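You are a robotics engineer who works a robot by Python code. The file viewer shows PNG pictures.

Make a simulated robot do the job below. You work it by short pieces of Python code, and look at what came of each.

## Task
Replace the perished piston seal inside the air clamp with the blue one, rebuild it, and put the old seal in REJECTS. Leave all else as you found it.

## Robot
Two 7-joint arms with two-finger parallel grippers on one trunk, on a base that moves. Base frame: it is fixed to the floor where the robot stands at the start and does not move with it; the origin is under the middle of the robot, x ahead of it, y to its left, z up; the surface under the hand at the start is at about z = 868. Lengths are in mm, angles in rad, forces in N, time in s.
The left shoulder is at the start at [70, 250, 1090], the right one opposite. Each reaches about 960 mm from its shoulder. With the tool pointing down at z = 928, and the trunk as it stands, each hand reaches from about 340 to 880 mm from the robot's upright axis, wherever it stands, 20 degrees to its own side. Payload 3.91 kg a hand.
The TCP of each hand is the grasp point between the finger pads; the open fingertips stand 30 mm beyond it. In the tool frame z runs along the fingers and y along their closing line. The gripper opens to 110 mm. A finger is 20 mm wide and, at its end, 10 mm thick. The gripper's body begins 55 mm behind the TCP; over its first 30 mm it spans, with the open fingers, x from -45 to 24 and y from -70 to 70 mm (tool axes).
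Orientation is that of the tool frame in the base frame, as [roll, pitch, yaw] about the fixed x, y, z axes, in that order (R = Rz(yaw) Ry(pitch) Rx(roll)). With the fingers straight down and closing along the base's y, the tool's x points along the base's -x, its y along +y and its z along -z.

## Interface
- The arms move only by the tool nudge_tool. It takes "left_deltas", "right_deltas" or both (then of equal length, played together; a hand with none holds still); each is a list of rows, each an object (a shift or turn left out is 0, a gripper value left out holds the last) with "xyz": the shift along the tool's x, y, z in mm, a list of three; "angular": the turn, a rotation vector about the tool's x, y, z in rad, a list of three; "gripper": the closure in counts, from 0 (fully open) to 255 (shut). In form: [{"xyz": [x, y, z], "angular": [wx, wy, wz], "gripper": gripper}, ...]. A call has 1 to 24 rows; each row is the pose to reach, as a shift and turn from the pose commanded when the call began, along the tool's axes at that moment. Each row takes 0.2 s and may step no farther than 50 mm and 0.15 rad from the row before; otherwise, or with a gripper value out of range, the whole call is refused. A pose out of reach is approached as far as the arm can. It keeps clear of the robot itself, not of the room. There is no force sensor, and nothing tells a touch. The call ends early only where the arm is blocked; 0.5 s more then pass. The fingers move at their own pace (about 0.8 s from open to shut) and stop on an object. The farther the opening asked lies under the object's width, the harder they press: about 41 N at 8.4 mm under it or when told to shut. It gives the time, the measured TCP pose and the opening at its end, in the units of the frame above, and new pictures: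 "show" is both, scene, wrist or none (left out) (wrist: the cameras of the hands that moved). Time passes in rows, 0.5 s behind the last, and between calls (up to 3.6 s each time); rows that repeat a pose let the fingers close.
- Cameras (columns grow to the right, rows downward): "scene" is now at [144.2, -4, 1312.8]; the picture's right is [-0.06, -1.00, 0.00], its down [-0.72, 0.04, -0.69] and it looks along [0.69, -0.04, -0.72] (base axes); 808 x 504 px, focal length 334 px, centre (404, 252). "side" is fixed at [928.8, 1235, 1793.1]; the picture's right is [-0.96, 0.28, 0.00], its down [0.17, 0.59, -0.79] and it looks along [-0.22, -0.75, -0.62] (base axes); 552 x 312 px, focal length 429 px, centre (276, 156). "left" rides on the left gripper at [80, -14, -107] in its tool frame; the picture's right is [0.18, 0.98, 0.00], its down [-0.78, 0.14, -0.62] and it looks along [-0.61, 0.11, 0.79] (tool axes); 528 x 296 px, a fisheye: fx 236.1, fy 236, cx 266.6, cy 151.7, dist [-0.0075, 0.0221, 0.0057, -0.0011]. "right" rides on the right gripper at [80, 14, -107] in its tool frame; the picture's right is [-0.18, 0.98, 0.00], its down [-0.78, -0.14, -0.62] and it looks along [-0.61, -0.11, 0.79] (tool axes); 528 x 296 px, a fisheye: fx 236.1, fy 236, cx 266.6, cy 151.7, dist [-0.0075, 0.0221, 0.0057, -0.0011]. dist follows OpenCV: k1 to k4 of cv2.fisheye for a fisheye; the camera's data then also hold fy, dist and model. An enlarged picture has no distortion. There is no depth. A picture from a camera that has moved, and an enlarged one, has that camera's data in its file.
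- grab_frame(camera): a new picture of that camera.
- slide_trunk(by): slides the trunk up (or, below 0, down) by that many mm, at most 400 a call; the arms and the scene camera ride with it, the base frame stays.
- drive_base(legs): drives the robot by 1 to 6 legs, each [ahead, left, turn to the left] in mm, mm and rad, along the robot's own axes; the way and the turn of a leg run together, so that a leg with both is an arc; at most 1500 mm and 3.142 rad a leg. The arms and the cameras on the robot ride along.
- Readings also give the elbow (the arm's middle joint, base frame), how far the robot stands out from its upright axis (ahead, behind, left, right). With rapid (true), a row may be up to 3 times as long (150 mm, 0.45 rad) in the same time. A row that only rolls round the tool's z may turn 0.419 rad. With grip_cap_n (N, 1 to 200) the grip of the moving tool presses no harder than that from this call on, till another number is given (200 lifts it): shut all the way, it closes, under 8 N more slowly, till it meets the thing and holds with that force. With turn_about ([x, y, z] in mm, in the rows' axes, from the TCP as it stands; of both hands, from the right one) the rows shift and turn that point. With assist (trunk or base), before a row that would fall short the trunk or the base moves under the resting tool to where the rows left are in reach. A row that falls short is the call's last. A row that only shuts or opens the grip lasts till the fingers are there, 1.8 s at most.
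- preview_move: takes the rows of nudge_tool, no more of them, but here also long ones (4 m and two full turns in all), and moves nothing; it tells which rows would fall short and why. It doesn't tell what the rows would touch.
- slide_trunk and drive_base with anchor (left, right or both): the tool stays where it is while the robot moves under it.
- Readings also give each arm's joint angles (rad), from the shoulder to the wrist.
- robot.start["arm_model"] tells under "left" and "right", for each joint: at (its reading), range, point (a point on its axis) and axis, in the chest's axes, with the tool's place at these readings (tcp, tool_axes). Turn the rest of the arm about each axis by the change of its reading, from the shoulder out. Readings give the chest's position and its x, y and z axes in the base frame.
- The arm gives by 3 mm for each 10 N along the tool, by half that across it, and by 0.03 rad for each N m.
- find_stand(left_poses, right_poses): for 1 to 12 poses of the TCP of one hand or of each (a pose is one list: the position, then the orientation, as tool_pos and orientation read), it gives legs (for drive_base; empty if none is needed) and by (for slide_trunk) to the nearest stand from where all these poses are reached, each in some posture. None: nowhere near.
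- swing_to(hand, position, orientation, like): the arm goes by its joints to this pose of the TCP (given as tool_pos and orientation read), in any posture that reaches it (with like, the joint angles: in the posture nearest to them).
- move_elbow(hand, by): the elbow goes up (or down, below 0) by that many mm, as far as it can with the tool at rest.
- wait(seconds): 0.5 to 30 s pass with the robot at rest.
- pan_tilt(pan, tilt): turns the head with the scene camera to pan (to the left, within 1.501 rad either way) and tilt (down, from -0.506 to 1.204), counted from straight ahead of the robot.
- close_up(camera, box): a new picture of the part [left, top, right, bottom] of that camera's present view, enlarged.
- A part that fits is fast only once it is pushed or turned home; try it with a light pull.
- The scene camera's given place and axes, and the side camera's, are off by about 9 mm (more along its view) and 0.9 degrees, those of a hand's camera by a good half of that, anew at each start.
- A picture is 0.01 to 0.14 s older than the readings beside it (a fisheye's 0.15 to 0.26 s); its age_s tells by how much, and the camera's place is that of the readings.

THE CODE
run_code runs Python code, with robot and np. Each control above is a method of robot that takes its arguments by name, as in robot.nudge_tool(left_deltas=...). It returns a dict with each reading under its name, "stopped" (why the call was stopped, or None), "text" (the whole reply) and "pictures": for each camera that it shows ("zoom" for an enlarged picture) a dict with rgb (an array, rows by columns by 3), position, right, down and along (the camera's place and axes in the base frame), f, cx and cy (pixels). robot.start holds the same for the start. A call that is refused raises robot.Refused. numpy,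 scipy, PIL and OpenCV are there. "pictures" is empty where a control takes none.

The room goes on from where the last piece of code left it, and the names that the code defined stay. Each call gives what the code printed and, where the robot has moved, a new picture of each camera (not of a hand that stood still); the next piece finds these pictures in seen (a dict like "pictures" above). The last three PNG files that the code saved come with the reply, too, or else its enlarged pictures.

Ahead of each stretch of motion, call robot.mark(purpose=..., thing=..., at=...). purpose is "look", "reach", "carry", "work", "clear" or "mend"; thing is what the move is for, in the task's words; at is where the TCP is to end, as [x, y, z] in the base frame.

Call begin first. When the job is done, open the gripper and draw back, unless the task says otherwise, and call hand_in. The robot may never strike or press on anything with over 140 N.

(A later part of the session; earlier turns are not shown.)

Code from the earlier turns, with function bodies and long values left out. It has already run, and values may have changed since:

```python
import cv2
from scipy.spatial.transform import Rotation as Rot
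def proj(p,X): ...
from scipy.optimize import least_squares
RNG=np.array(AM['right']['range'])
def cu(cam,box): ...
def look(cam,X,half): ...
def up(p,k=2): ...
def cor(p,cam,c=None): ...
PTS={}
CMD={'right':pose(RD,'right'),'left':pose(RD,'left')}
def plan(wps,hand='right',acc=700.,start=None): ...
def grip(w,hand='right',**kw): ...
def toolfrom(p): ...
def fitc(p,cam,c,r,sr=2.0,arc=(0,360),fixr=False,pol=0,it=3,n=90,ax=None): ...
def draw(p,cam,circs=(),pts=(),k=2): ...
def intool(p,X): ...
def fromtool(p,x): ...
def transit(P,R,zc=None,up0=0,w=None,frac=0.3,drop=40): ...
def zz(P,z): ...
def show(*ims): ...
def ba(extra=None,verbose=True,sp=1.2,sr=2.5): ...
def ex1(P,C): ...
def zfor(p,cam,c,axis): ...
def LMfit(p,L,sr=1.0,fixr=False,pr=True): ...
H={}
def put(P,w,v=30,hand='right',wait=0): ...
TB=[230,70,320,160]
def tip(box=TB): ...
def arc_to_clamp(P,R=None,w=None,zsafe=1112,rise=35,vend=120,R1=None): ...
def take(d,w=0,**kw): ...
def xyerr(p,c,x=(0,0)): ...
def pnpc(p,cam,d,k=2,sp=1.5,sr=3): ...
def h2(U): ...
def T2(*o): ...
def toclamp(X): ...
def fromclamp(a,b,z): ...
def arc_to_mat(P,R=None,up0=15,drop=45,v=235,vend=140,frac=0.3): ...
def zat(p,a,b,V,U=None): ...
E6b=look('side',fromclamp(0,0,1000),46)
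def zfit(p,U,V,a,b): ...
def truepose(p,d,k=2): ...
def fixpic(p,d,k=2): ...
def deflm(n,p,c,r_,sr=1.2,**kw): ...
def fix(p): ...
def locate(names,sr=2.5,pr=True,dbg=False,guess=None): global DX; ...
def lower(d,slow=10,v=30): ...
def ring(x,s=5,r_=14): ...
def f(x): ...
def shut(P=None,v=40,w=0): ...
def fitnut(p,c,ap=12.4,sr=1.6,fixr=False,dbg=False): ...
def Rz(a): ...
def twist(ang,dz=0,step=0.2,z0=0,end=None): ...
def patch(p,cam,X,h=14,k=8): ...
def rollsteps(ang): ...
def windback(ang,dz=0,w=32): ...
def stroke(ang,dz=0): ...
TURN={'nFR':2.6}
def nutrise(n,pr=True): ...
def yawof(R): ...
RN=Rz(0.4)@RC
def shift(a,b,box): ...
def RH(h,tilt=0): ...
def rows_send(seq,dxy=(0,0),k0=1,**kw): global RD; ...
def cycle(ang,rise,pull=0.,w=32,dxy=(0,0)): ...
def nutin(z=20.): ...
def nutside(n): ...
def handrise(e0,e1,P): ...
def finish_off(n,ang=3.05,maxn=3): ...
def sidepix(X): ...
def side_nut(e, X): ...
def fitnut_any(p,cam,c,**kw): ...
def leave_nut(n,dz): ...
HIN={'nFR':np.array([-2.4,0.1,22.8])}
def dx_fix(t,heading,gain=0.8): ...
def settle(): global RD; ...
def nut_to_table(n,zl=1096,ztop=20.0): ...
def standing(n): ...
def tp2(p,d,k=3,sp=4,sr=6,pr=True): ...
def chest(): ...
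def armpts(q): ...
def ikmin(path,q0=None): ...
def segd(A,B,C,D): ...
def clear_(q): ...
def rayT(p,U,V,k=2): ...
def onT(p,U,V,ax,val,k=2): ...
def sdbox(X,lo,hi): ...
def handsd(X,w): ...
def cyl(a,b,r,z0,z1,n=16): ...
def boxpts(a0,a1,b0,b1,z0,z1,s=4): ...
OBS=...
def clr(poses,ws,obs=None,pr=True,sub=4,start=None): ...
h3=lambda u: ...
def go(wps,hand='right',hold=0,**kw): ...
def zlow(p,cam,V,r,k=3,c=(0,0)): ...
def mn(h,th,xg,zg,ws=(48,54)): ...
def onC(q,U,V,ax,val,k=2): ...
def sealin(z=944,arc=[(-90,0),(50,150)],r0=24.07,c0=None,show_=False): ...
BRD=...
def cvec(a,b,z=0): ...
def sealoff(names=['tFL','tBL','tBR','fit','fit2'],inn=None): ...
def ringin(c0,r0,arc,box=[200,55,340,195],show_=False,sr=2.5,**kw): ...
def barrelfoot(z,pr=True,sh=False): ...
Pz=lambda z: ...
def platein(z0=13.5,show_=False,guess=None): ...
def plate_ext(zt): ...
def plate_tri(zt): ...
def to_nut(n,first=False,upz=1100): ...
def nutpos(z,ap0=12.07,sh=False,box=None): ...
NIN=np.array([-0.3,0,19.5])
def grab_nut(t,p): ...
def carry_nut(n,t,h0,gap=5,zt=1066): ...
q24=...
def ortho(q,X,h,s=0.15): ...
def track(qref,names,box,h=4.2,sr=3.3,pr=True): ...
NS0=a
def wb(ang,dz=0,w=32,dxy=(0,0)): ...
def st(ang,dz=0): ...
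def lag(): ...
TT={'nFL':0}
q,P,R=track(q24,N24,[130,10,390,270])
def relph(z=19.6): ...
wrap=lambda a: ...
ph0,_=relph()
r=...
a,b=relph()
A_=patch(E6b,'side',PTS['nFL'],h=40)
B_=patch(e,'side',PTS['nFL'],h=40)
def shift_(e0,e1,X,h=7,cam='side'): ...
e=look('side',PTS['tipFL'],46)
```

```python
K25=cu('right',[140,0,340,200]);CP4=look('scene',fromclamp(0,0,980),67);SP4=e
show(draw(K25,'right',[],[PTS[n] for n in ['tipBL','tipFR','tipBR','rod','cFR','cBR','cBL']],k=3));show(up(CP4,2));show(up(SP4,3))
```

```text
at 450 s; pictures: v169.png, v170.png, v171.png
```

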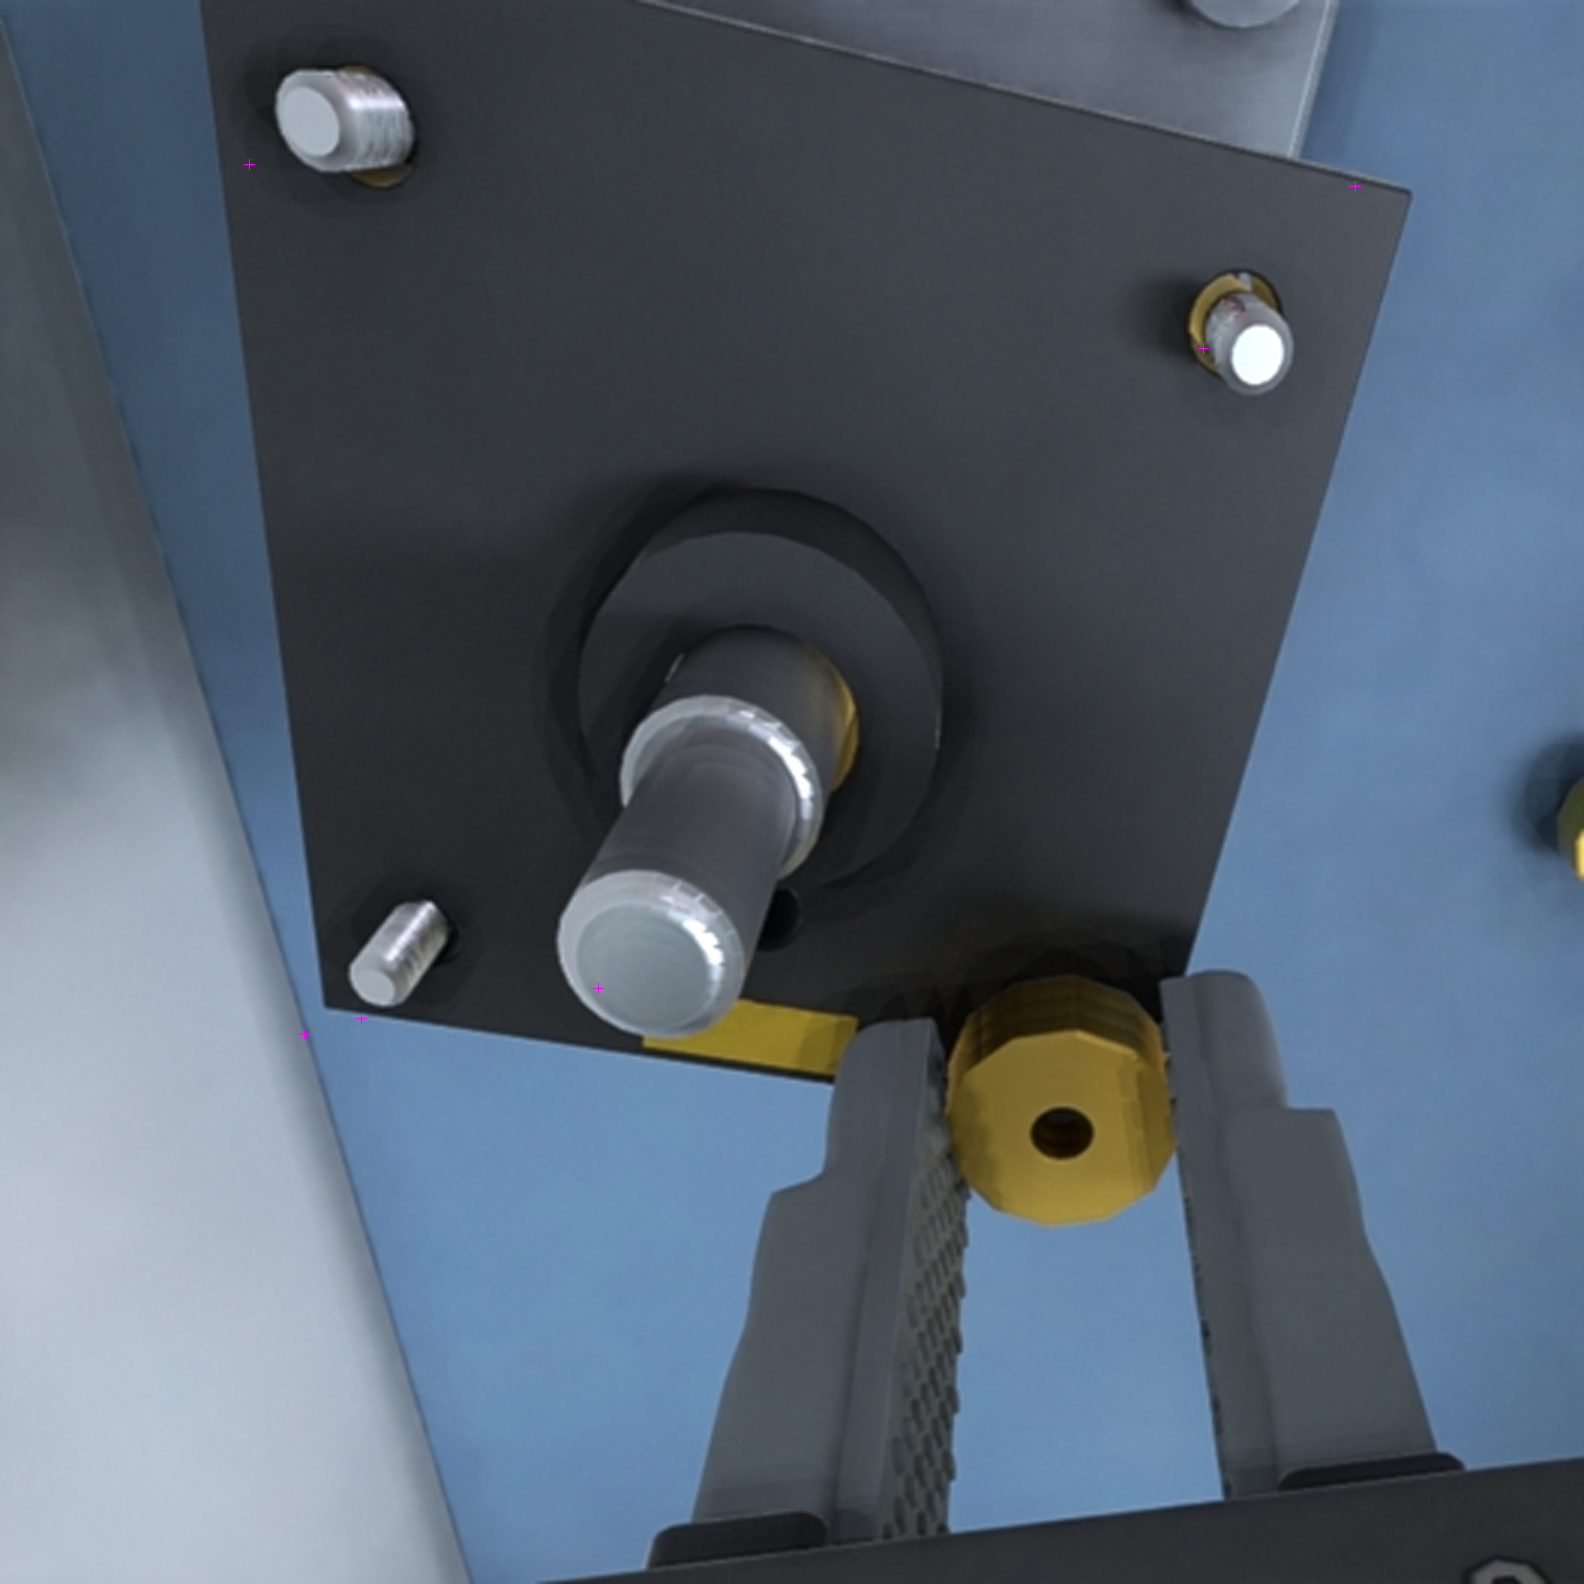

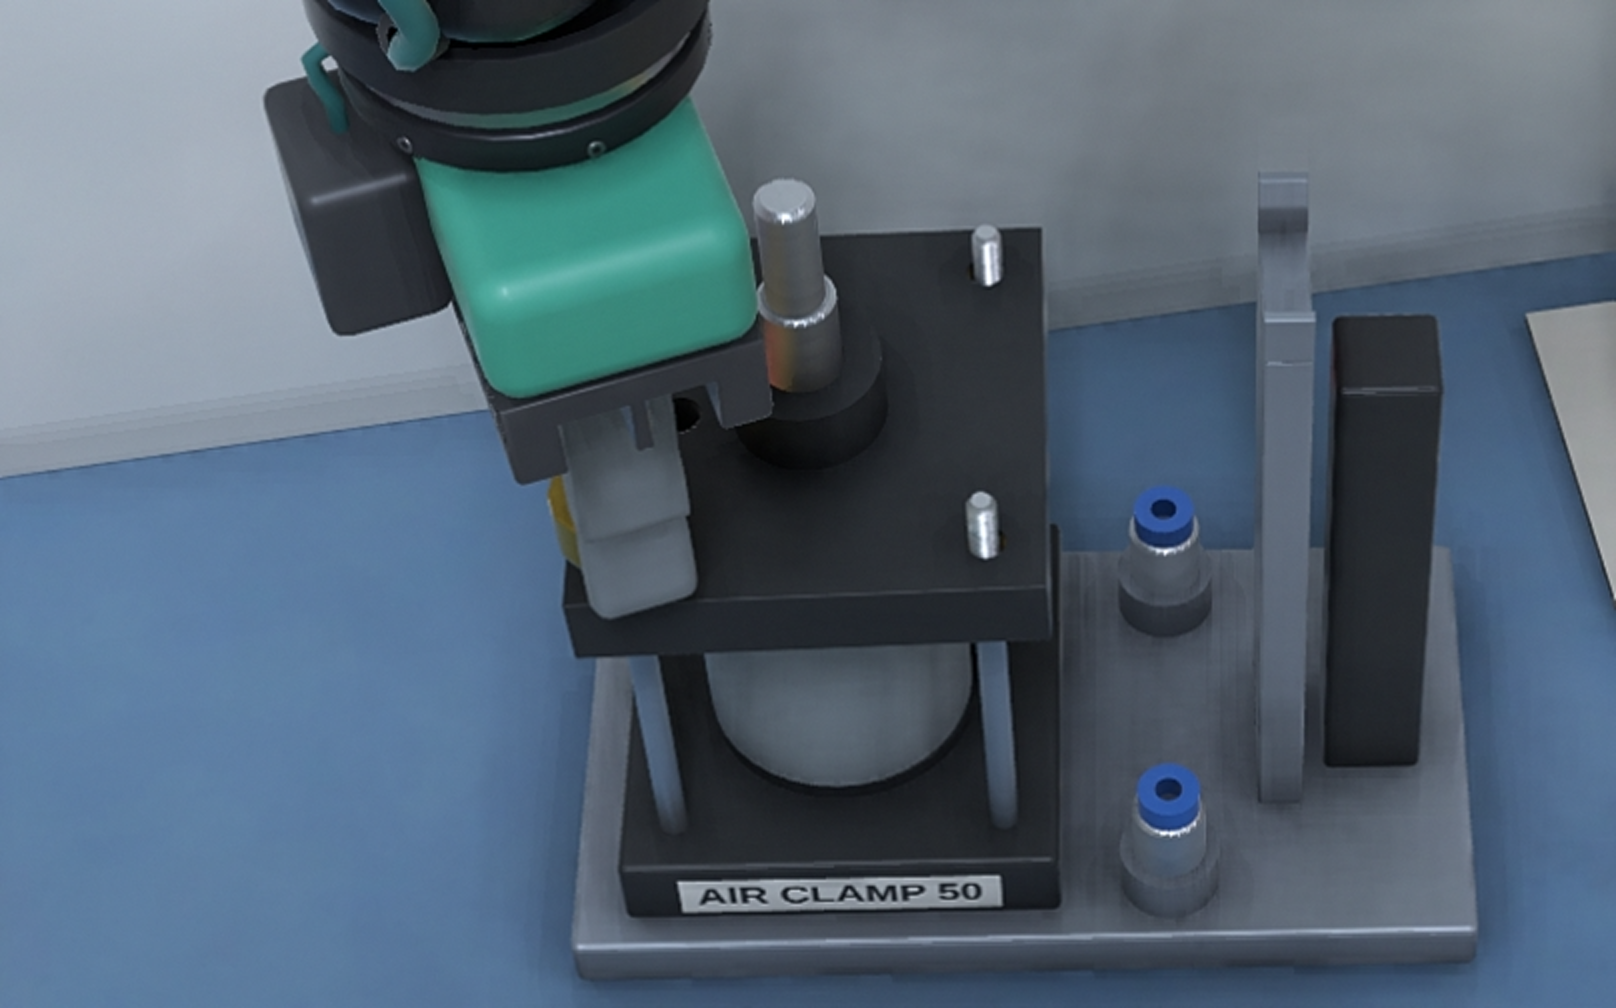

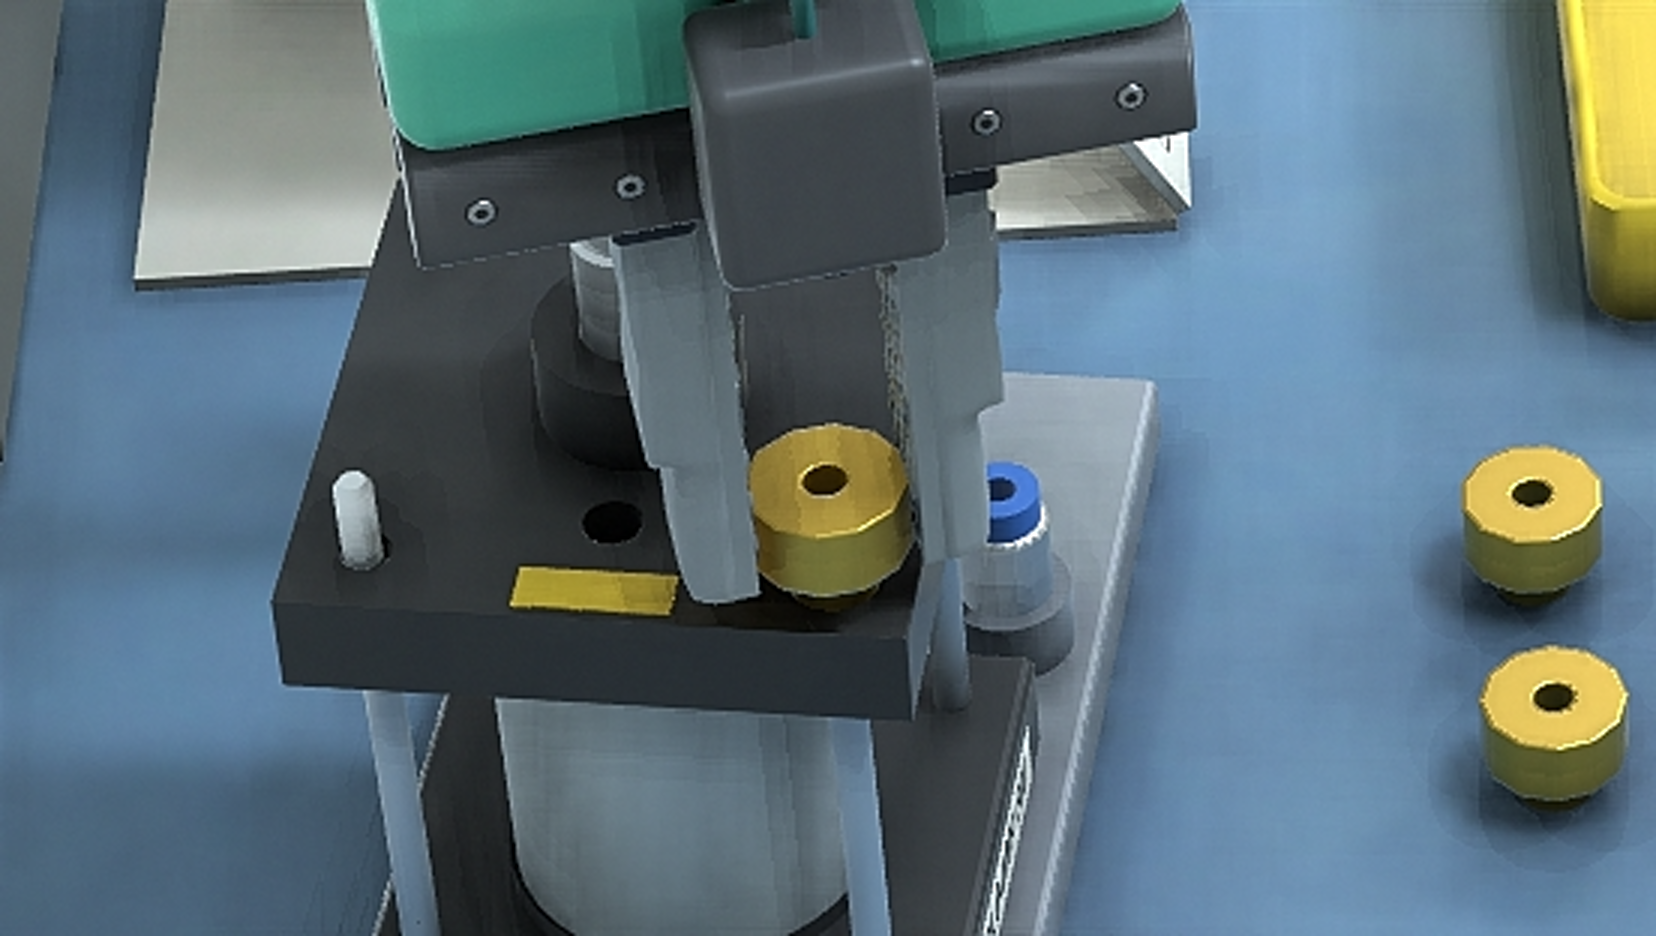

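```python
Q0=cor(q24,'right');Q=cor(q,'right')
for n in ['tipFR','tipBR','tipBL','cFR','cBR','cBL']:
    a,_=ortho(Q0,PTS[n],4.2,0.1);b,_=ortho(Q,PTS[n],7.2,0.1);m=cv2.matchTemplate(b,a,cv2.TM_CCOEFF_NORMED);_,mx,_,(i,j)=cv2.minMaxLoc(m)
    c=(np.array(m.shape[::-1])-1)/2;off=(np.array([i,j])-c)*0.1;print(n,(toclamp(PTS[n]+[*off,0])-toclamp(PTS[n])).round(2),round(mx,2))
q25=tp2(K25,dict(tipBR=(308,120),tipFR=(1257,354),tipBL=(374,985),rod=(643,968)),k=3,sp=10,sr=80)
sc=pnpc(CP4,'scene',dict(tipFR=(981,497),tipBR=(986,232),rod=(785,197),fit=(1168,790),fit2=(1163,509)),k=2,sp=1.5,sr=2)
sd=pnpc(SP4,'side',dict(tipBL=(353,479),fit=(997,489)),k=3,sp=1,sr=1)
Q=cor(q25,'right')
obs=[('FR',Q,3,(1411,192)),('BL',Q,3,(326,1005)),('FR',sc,2,(1047,583)),('BR',sc,2,(1041,228)),('FL',sc,2,(563,603)),('BL',sd,3,(273,601)),('FL',sd,3,(906,636))]
LC=dict(FL=(-47.9,47.9),BL=(47.9,47.9),FR=(-47.9,-47.9),BR=(47.9,-47.9))
def f(x):
    Rr=Rot.from_rotvec(x[3:]/1000).as_matrix();o=[]
    for n,p_,k,uv in obs:
        X=fromclamp(*(Rr@np.r_[LC[n],0]+x[:3]+[0,0,989.1]));o+=list((proj(p_,X)[0]+.5)*k-.5-uv)
    return np.array(o)
s=least_squares(f,np.zeros(6));print('plate a b z, rot a b z',s.x.round(2),s.fun.round(1))
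```

```text
tipFR [0.09 0.04 0.  ] 0.99
tipBR [-0.22  0.02  0.  ] 0.92
tipBL [-0.8  -0.42  0.  ] 0.9
cFR [-0.04  0.09  0.  ] 0.98
cBR [ 0.13 -0.06  0.  ] 0.99
cBL [0.15 0.17 0.  ] 0.95
true [ 818.89  382.13 1027.87] [ -35.98   35.24 1027.87] true-cmd [-0.64  0.14 -0.17] rot [ 2.5 -2.7 46.4] rms 0.03
{'tipBR': [0.0, -0.0], 'tipFR': [-0.0, 0.0], 'tipBL': [0.0, 0.0], 'rod': [-0.0, 0.0]}
pnp [ 0.8  1.6  2.4  0.5 -1.5  1.7] rms px 0.91
pnp [ 0.1  0.6  0.2 -0.  -0.2 -0.5] rms px 0.44
plate a b z, rot a b z [  0.14   0.23   0.45 -18.5   -6.8   15.29] [ 1.6 -0.6 -2.8  1.2  0.7  1.4  1.  -0.5 -1.2  2.7 -1.6  3.6  0.4 -1.8]
at 450 s; pictures: none, as the robot has not moved
```

```python
import inspect
print(TURN, {k:v/2/np.pi for k,v in TURN.items()})
rs,mx,e=nutrise('nFL')
print(lag(), relph())
s=look('scene',fromclamp(0,0,990),60)
show(up(e,1),up(s,1))
print(TB)
```

```text
{'nFR': 30.85, 'nBR': 27.220000000000002, 'nFL': 27.333, 'nBL': 27.830000000000005} {'nFR': 4.909929994384972, 'nBR': 4.332197550961392, 'nFL': 4.350182059530775, 'nBL': 4.429282066247448}
   rise -0.23 dx 0.125 ncc 0.96 thread says 4.35
0.9991102403459728 (np.float64(13.349305866546427), np.float64(11.849837241760133))
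[230, 70, 320, 160]
at 450 s; pictures: v172.png
```

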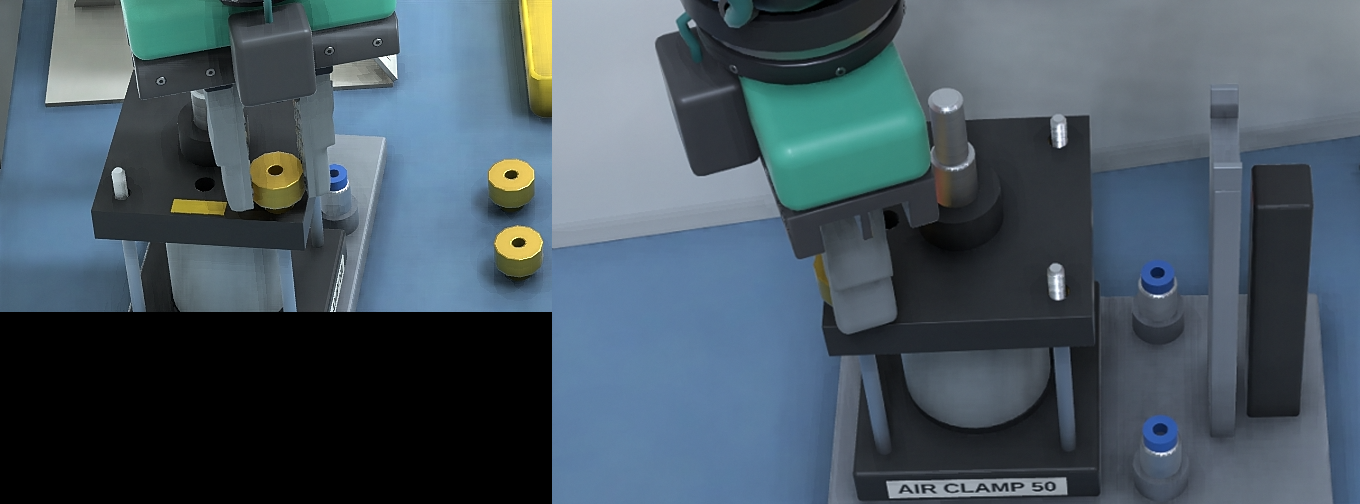

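```python
robot.mark(purpose='mend',thing='nut',at=[float(x) for x in CMD['right'][0]])
stroke(1.25);TT['nFL']-=1.25;settle()
print(lag(),relph());rs,mx,e=nutrise('nFL')
s=look('scene',fromclamp(0,0,990),60)
show(up(e,1),up(s,1))
print(yawof(CMD['right'][1]))
```

```text
t 451.5 rows 4 m-c [-1.1  1.7  0.7] rot [-5.  1.  7.] w 23.3 j7 1.278 
7.002283439501126 (np.float64(13.28740290281009), np.float64(23.78818773435784))
   rise -9.6 dx -19.5 ncc 0.52 thread says 4.35
-0.3500000000000005
at 452 s; pictures: scene, right, side, v173.png
```

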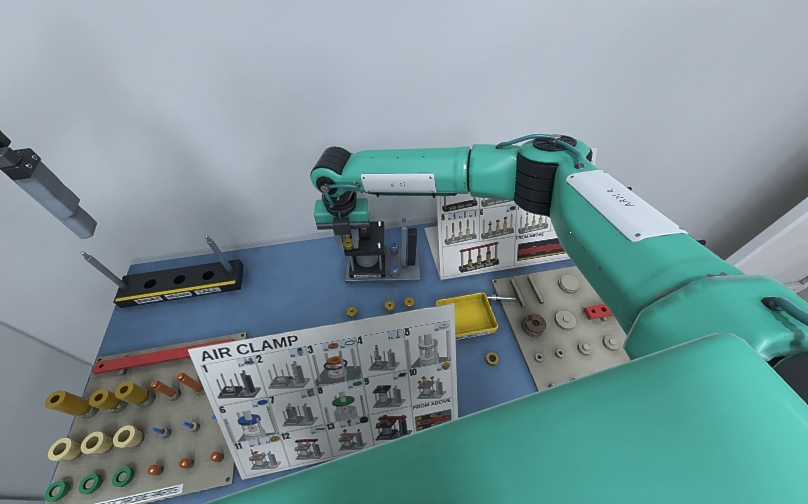

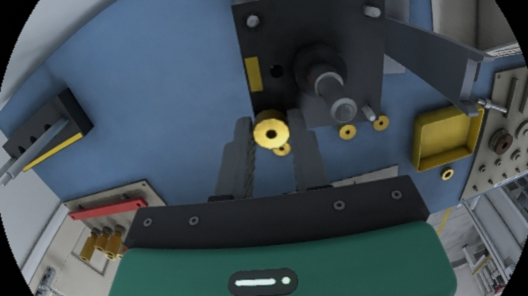

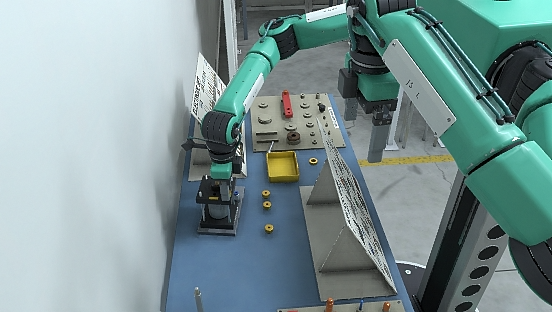

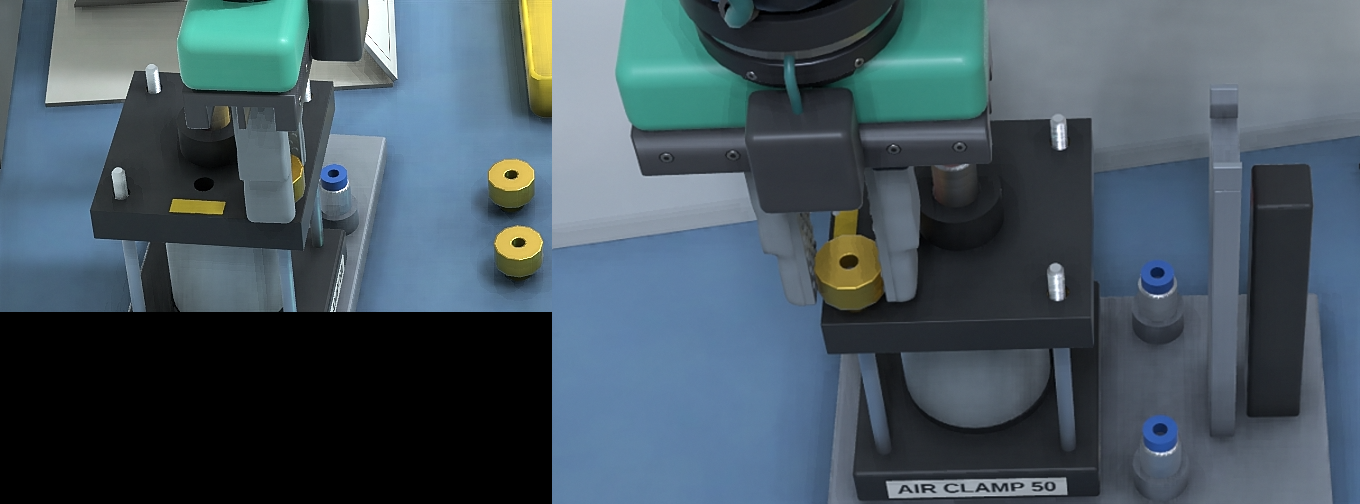

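```python
b=cu('scene',[300,370,440,458]);show(up(b,1))
b2=cu('scene',[215,400,335,475]);show(up(b2,1))
p=cu('right',[220,0,400,150]);show(draw(p,'right',[(PTS[n],3) for n in ['tipFR','tipBR','tipBL']]+[(PTS['gph'],4.6)],[PTS[n] for n in ['cFL','cBL','cFR','cBR','rod']],k=2))
```

```text
at 452 s; pictures: v174.png, v175.png, v176.png
```

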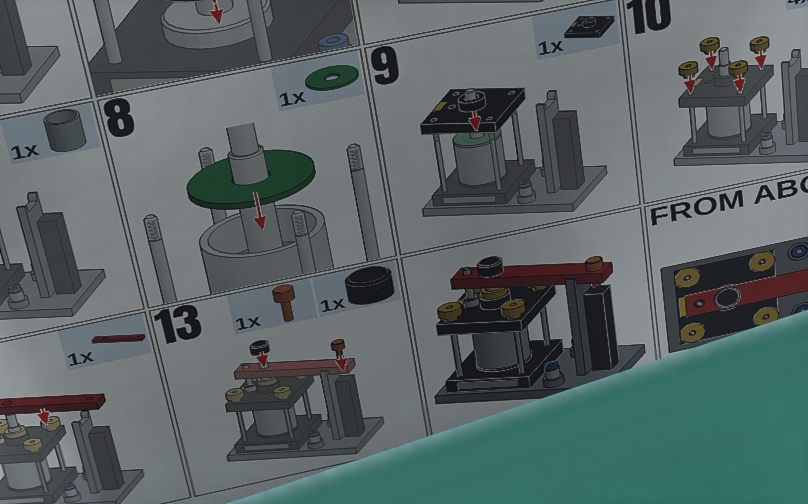

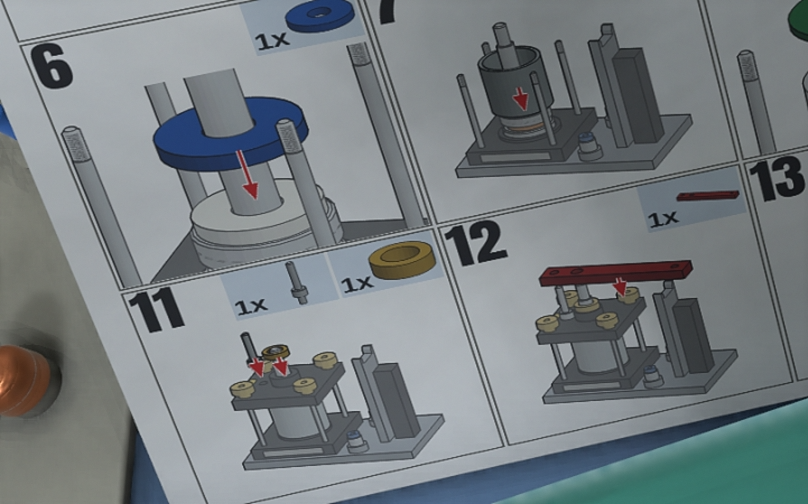

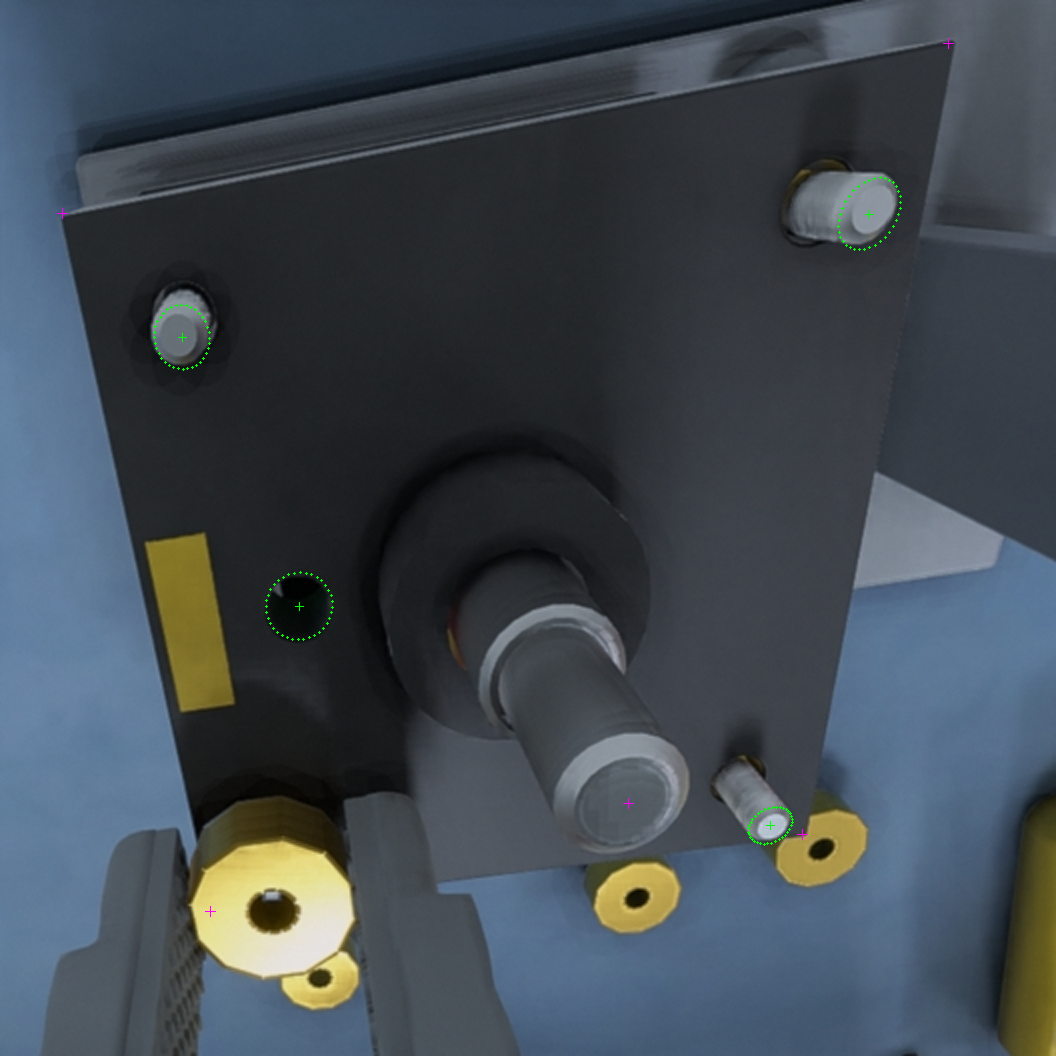

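```python
print(yawof(RN), H['nBR'][0], HIN['nBR'], H['nFR'][0], H['nBL'][0])
A=CMD['right'][0]
n='nBR';Hn=H[n][0]+RN@np.array([HIN[n][0]+0.3,HIN[n][1],HIN[n][2]-20]);E=Hn+[0,0,17];print(Hn)
WP=[dict(P=np.r_[A[:2],1070],b=20,v=200),dict(P=np.r_[E[:2],1062],R=RN,b=45,w=36),dict(P=E,v=210)]
ps,gs=plan(WP);print(len(ps));clr(ps,36,{**OBS,**BRD},start=CMD['right']);print(list(OBS),list(BRD))
```

```text
1.6038240789158893 [695.15 329.03 898.9 ] [ 0.04  0.05 20.26] [685.24 282.77 901.37] [714.98 422.96 898.9 ]
[695.2  329.38 898.64]
20
{'rod': (15.3, 'fing', 0), 'fork': (60.9, 'body', 19), 'tFL': (14.3, 'tip', 0), 'tBL': (60.3, 'tip', 0), 'tFR': (37.6, 'body', 18), 'tBR': (70.8, 'fing', 0), 'plate': (12.3, 'tip', 0), 'elb': (130.8, 'wrist', 19), 'airb': (79.6, 'body', 16), 'wall': (65.1, 'cam', 0), 'airs': (61.9, 'body', 19)}
['rod', 'fork', 'tFL', 'tBL', 'tFR', 'tBR', 'plate'] ['elb', 'airb', 'wall', 'airs']
at 452 s; pictures: none, as the robot has not moved
```

```python
robot.mark(purpose='clear',thing='nut',at=[float(x) for x in np.r_[A[:2],1070]])
grip(36)
robot.mark(purpose='reach',thing='nut',at=[float(x) for x in Hn])
go(WP);settle()
t0,t,ph,p=nutpos(NIN[2]+17,sh=True)
print(nutrise('nFL')[:2])
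```

```text
t 452.7 rows 1 meas [ 819.6  383.  1028.7] m-c [0.1 1.  0.7] rot mrad [-6.  2. -1.] w 35.1 q [ 1.3   0.29 -1.64  1.3  -1.79  1.37  1.28] 
t 457.0 rows 20 meas [696.1 330.  916.1] m-c [0.9 0.6 0.5] rot mrad [-3.  0. -4.] w 35.1 q [ 1.2   0.48 -1.87  1.61 -1.95  1.14 -0.45] 
   nut in tool [ 0.96 -0.85 36.5 ] by size [ 0.26 -0.96 37.72] ap 11.97 phase 16.7 rel tool 14.9 q 1.0
   rise -0.08 dx 0.125 ncc 0.98 thread says 4.35
(-0.07678132678132679, 0.9773881435394287)
at 457 s; pictures: scene, right, side, v177.png
```

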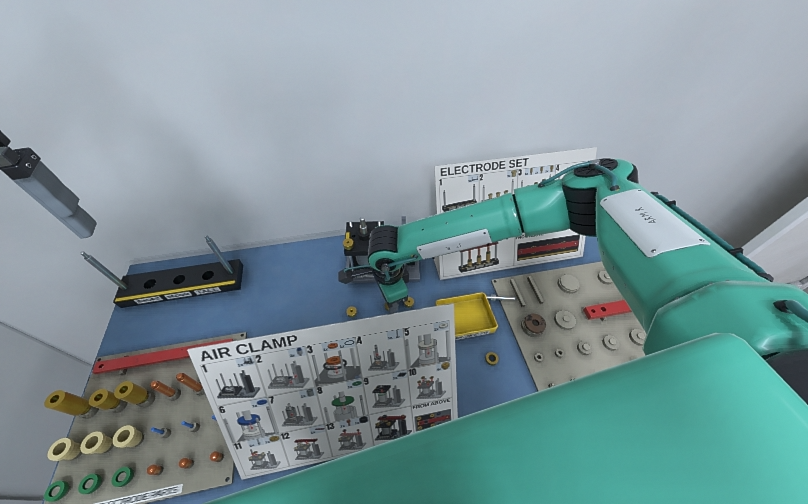

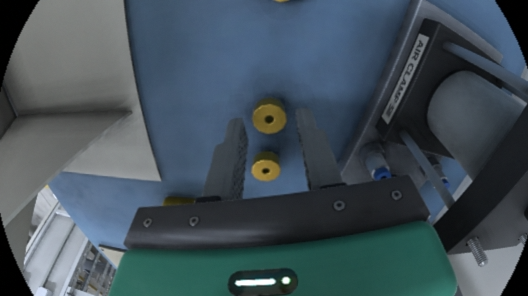

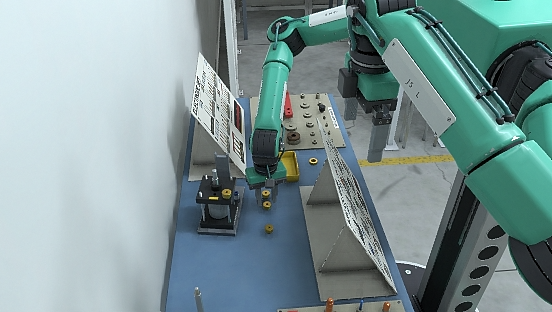

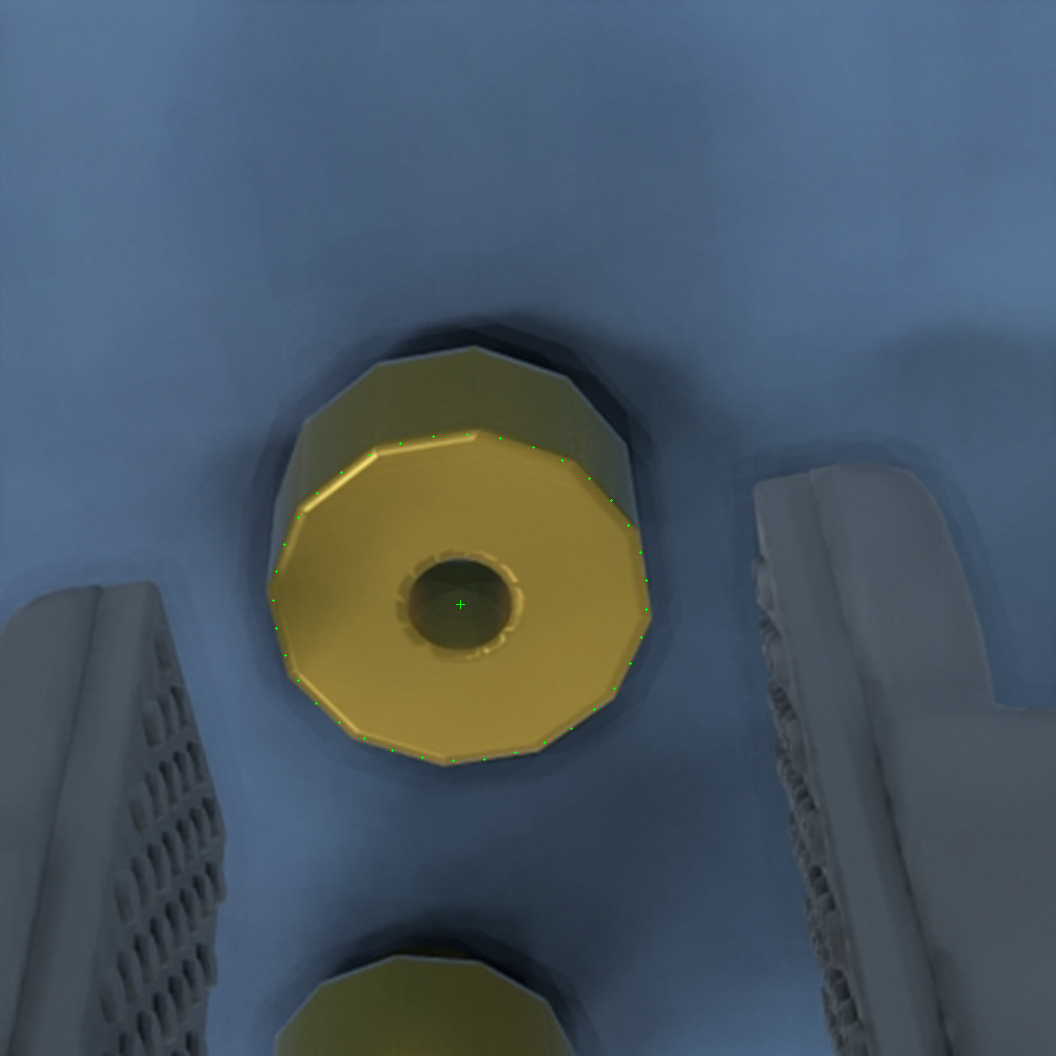

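```python
t,p=grab_nut(t,p)
WP=carry_nut('nBR',t,3.55,gap=5,zt=1066)
ps,gs=plan(WP);print(len(ps));clr(ps,24,{**OBS,**BRD},start=CMD['right'])
print(np.round(ikmin(ps)[-1],2),RNG)
# nut's own clearance along the path
for P,R in ps: print(toclamp(P+R@t).round(0),end=' ')
```

```text
t 458.2 rows 2 meas [694.7 331.1 897.5] m-c [0.5 1.2 0.1] rot mrad [-1.  1. -6.] w 35.1 q [ 1.19  0.47 -1.89  1.58 -1.96  1.11 -0.45] 
   nut in tool [-0.72  0.38 19.5 ] by size [-0.63  0.39 19.37] ap 12.08 phase 16.9 rel tool 15.0 q 1.0
   rest [ 0.4  -0.32  0.13]
t 459.3 rows 1 meas [695.1 331.  897.9] m-c [0.9 1.1 0.5] rot mrad [-4.  1.  3.] w 23.3 q [ 1.19  0.47 -1.89  1.58 -1.96  1.11 -0.46] 
   nut in tool [ 0.01 -0.05 19.5 ] by size [ 0.09 -0.03 19.38] ap 12.08 phase 16.8 rel tool 14.7 q 0.83
17
{'rod': (8.5, 'fing', 13), 'fork': (24.2, 'tip', 12), 'tFL': (64.4, 'tip', 11), 'tBL': (49.0, 'tip', 16), 'tFR': (32.9, 'tip', 10), 'tBR': (16.9, 'tip', 16), 'plate': (24.4, 'body', 2), 'elb': (89.8, 'body', 15), 'airb': (68.0, 'cam', 5), 'wall': (62.5, 'body', 16), 'airs': (58.2, 'body', 0)}
[ 1.44  0.38 -1.8   1.19 -1.58  1.26 -2.83] [[-1.15  2.97]
 [-0.4   2.57]
 [-2.57  2.57]
 [ 0.03  2.51]
 [-2.86  2.86]
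 [-2.01  2.01]
 [-3.    3.  ]]
[-134.  -58.  889.] [-134.  -58.  908.] [-134.  -58.  935.] [-134.  -58.  963.] [-134.  -58.  990.] [-127.  -57. 1011.] [-111.  -55. 1023.] [ -92.  -53. 1033.] [ -73.  -51. 1042.] [ -56.  -48. 1046.] [ -38.  -46. 1047.] [ -21.  -44. 1047.] [  -4.  -42. 1047.] [  13.  -40. 1047.] [  30.  -37. 1047.] [  36.  -37. 1037.] [  36.  -37. 1028.]
at 459 s; pictures: scene, right, side, 1047_zoom.png, 1049_zoom.png
```

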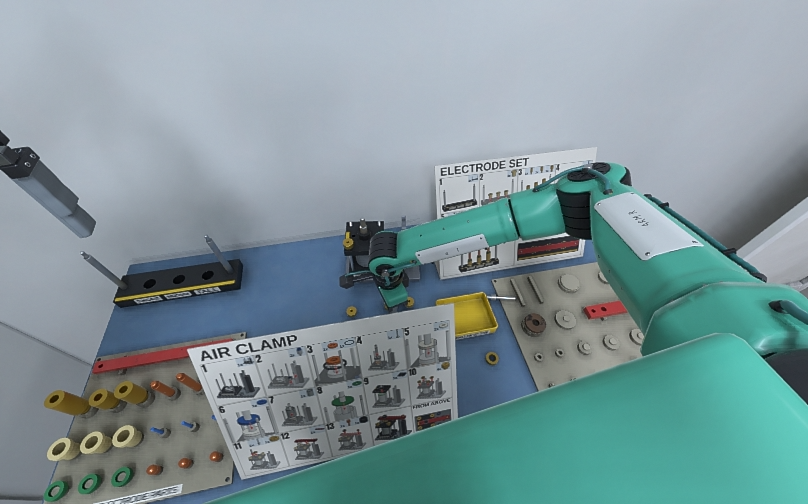

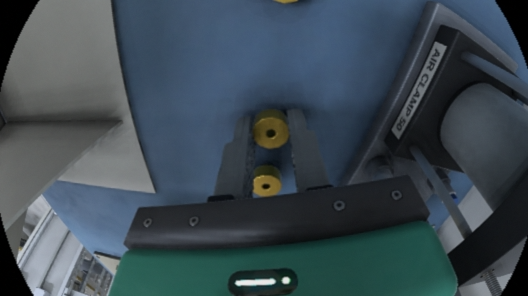

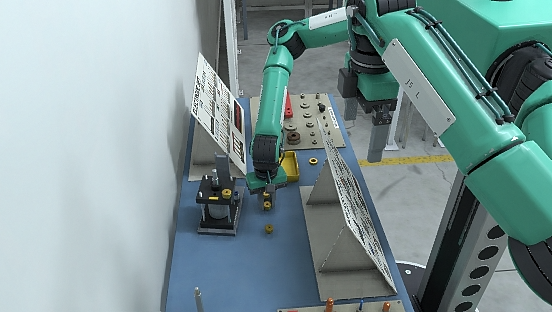

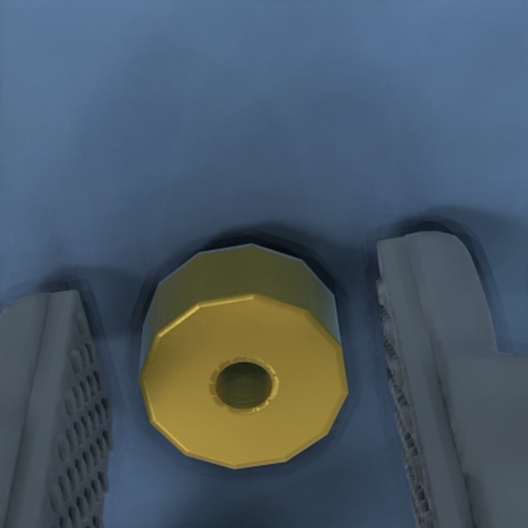

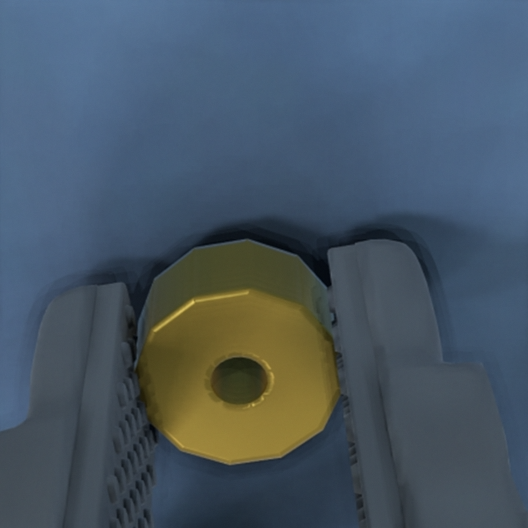

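```python
tBR=t.copy()
WP=carry_nut('nBR',t,3.55,gap=5,zt=1066)
WP[2]['P']=fromclamp(-60,-52,1066);WP[3]['P']=fromclamp(22,-49,1064);WP[3]['b']=14
WP.insert(4,dict(P=np.r_[WP[-1]['P'][:2],1056],R=WP[-1]['R'],b=5,v=140))
ps,gs=plan(WP);print(len(ps));o=clr(ps,24,{**OBS,**BRD},start=CMD['right'])
assert min(v[0] for v in o.values())>11
robot.mark(purpose='carry',thing='nut',at=[float(x) for x in WP[-1]['P']-[0,0,21]])
go(WP);settle()
t0,t,ph,p=nutpos(NIN[2])
BOX=[170,0,370,200]
p=cu('right',BOX)
names=['tipFR','tipFL','tipBL','tipBR','rod','fit','fit2','cFR','cBR','cBL','cFL','nFL','bFR','bBR']
show(draw(p,'right',[],[PTS[n] for n in names],k=3))
print({n:((proj(cor(p,'right'),PTS[n])[0]+.5)*3-.5).round(0).tolist() for n in names})
```

```text
17
{'rod': (14.7, 'fing', 13), 'fork': (16.9, 'tip', 12), 'tFL': (68.9, 'tip', 11), 'tBL': (49.0, 'tip', 16), 'tFR': (31.8, 'tip', 9), 'tBR': (16.9, 'tip', 16), 'plate': (24.4, 'body', 2), 'elb': (81.9, 'body', 14), 'airb': (68.2, 'cam', 5), 'wall': (62.5, 'body', 16), 'airs': (58.2, 'body', 0)}
t 463.3 rows 17 meas [ 859.2  290.3 1046.7] m-c [-1.1  0.9 -0.8] rot mrad [-0. -3.  4.] w 23.3 q [ 1.44  0.38 -1.8   1.22 -1.59  1.26 -2.81] 
   nut in tool [ 0.09 -0.04 19.5 ] by size [ 0.36 -0.   19.09] ap 12.11 phase 8.7 rel tool 15.1 q 0.79
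{'tipFR': [1210.0, 439.0], 'tipFL': [1685.0, 852.0], 'tipBL': [1212.0, 1271.0], 'tipBR': [769.0, 1004.0], 'rod': [1346.0, 1193.0], 'fit': [869.0, 113.0], 'fit2': [578.0, 610.0], 'cFR': [1170.0, 218.0], 'cBR': [635.0, 974.0], 'cBL': [1188.0, 1300.0], 'cFL': [1775.0, 781.0], 'nFL': [1715.0, 877.0], 'bFR': [504.0, -386.0], 'bBR': [194.0, 388.0]}
at 464 s; pictures: scene, right, side, v178.png
```

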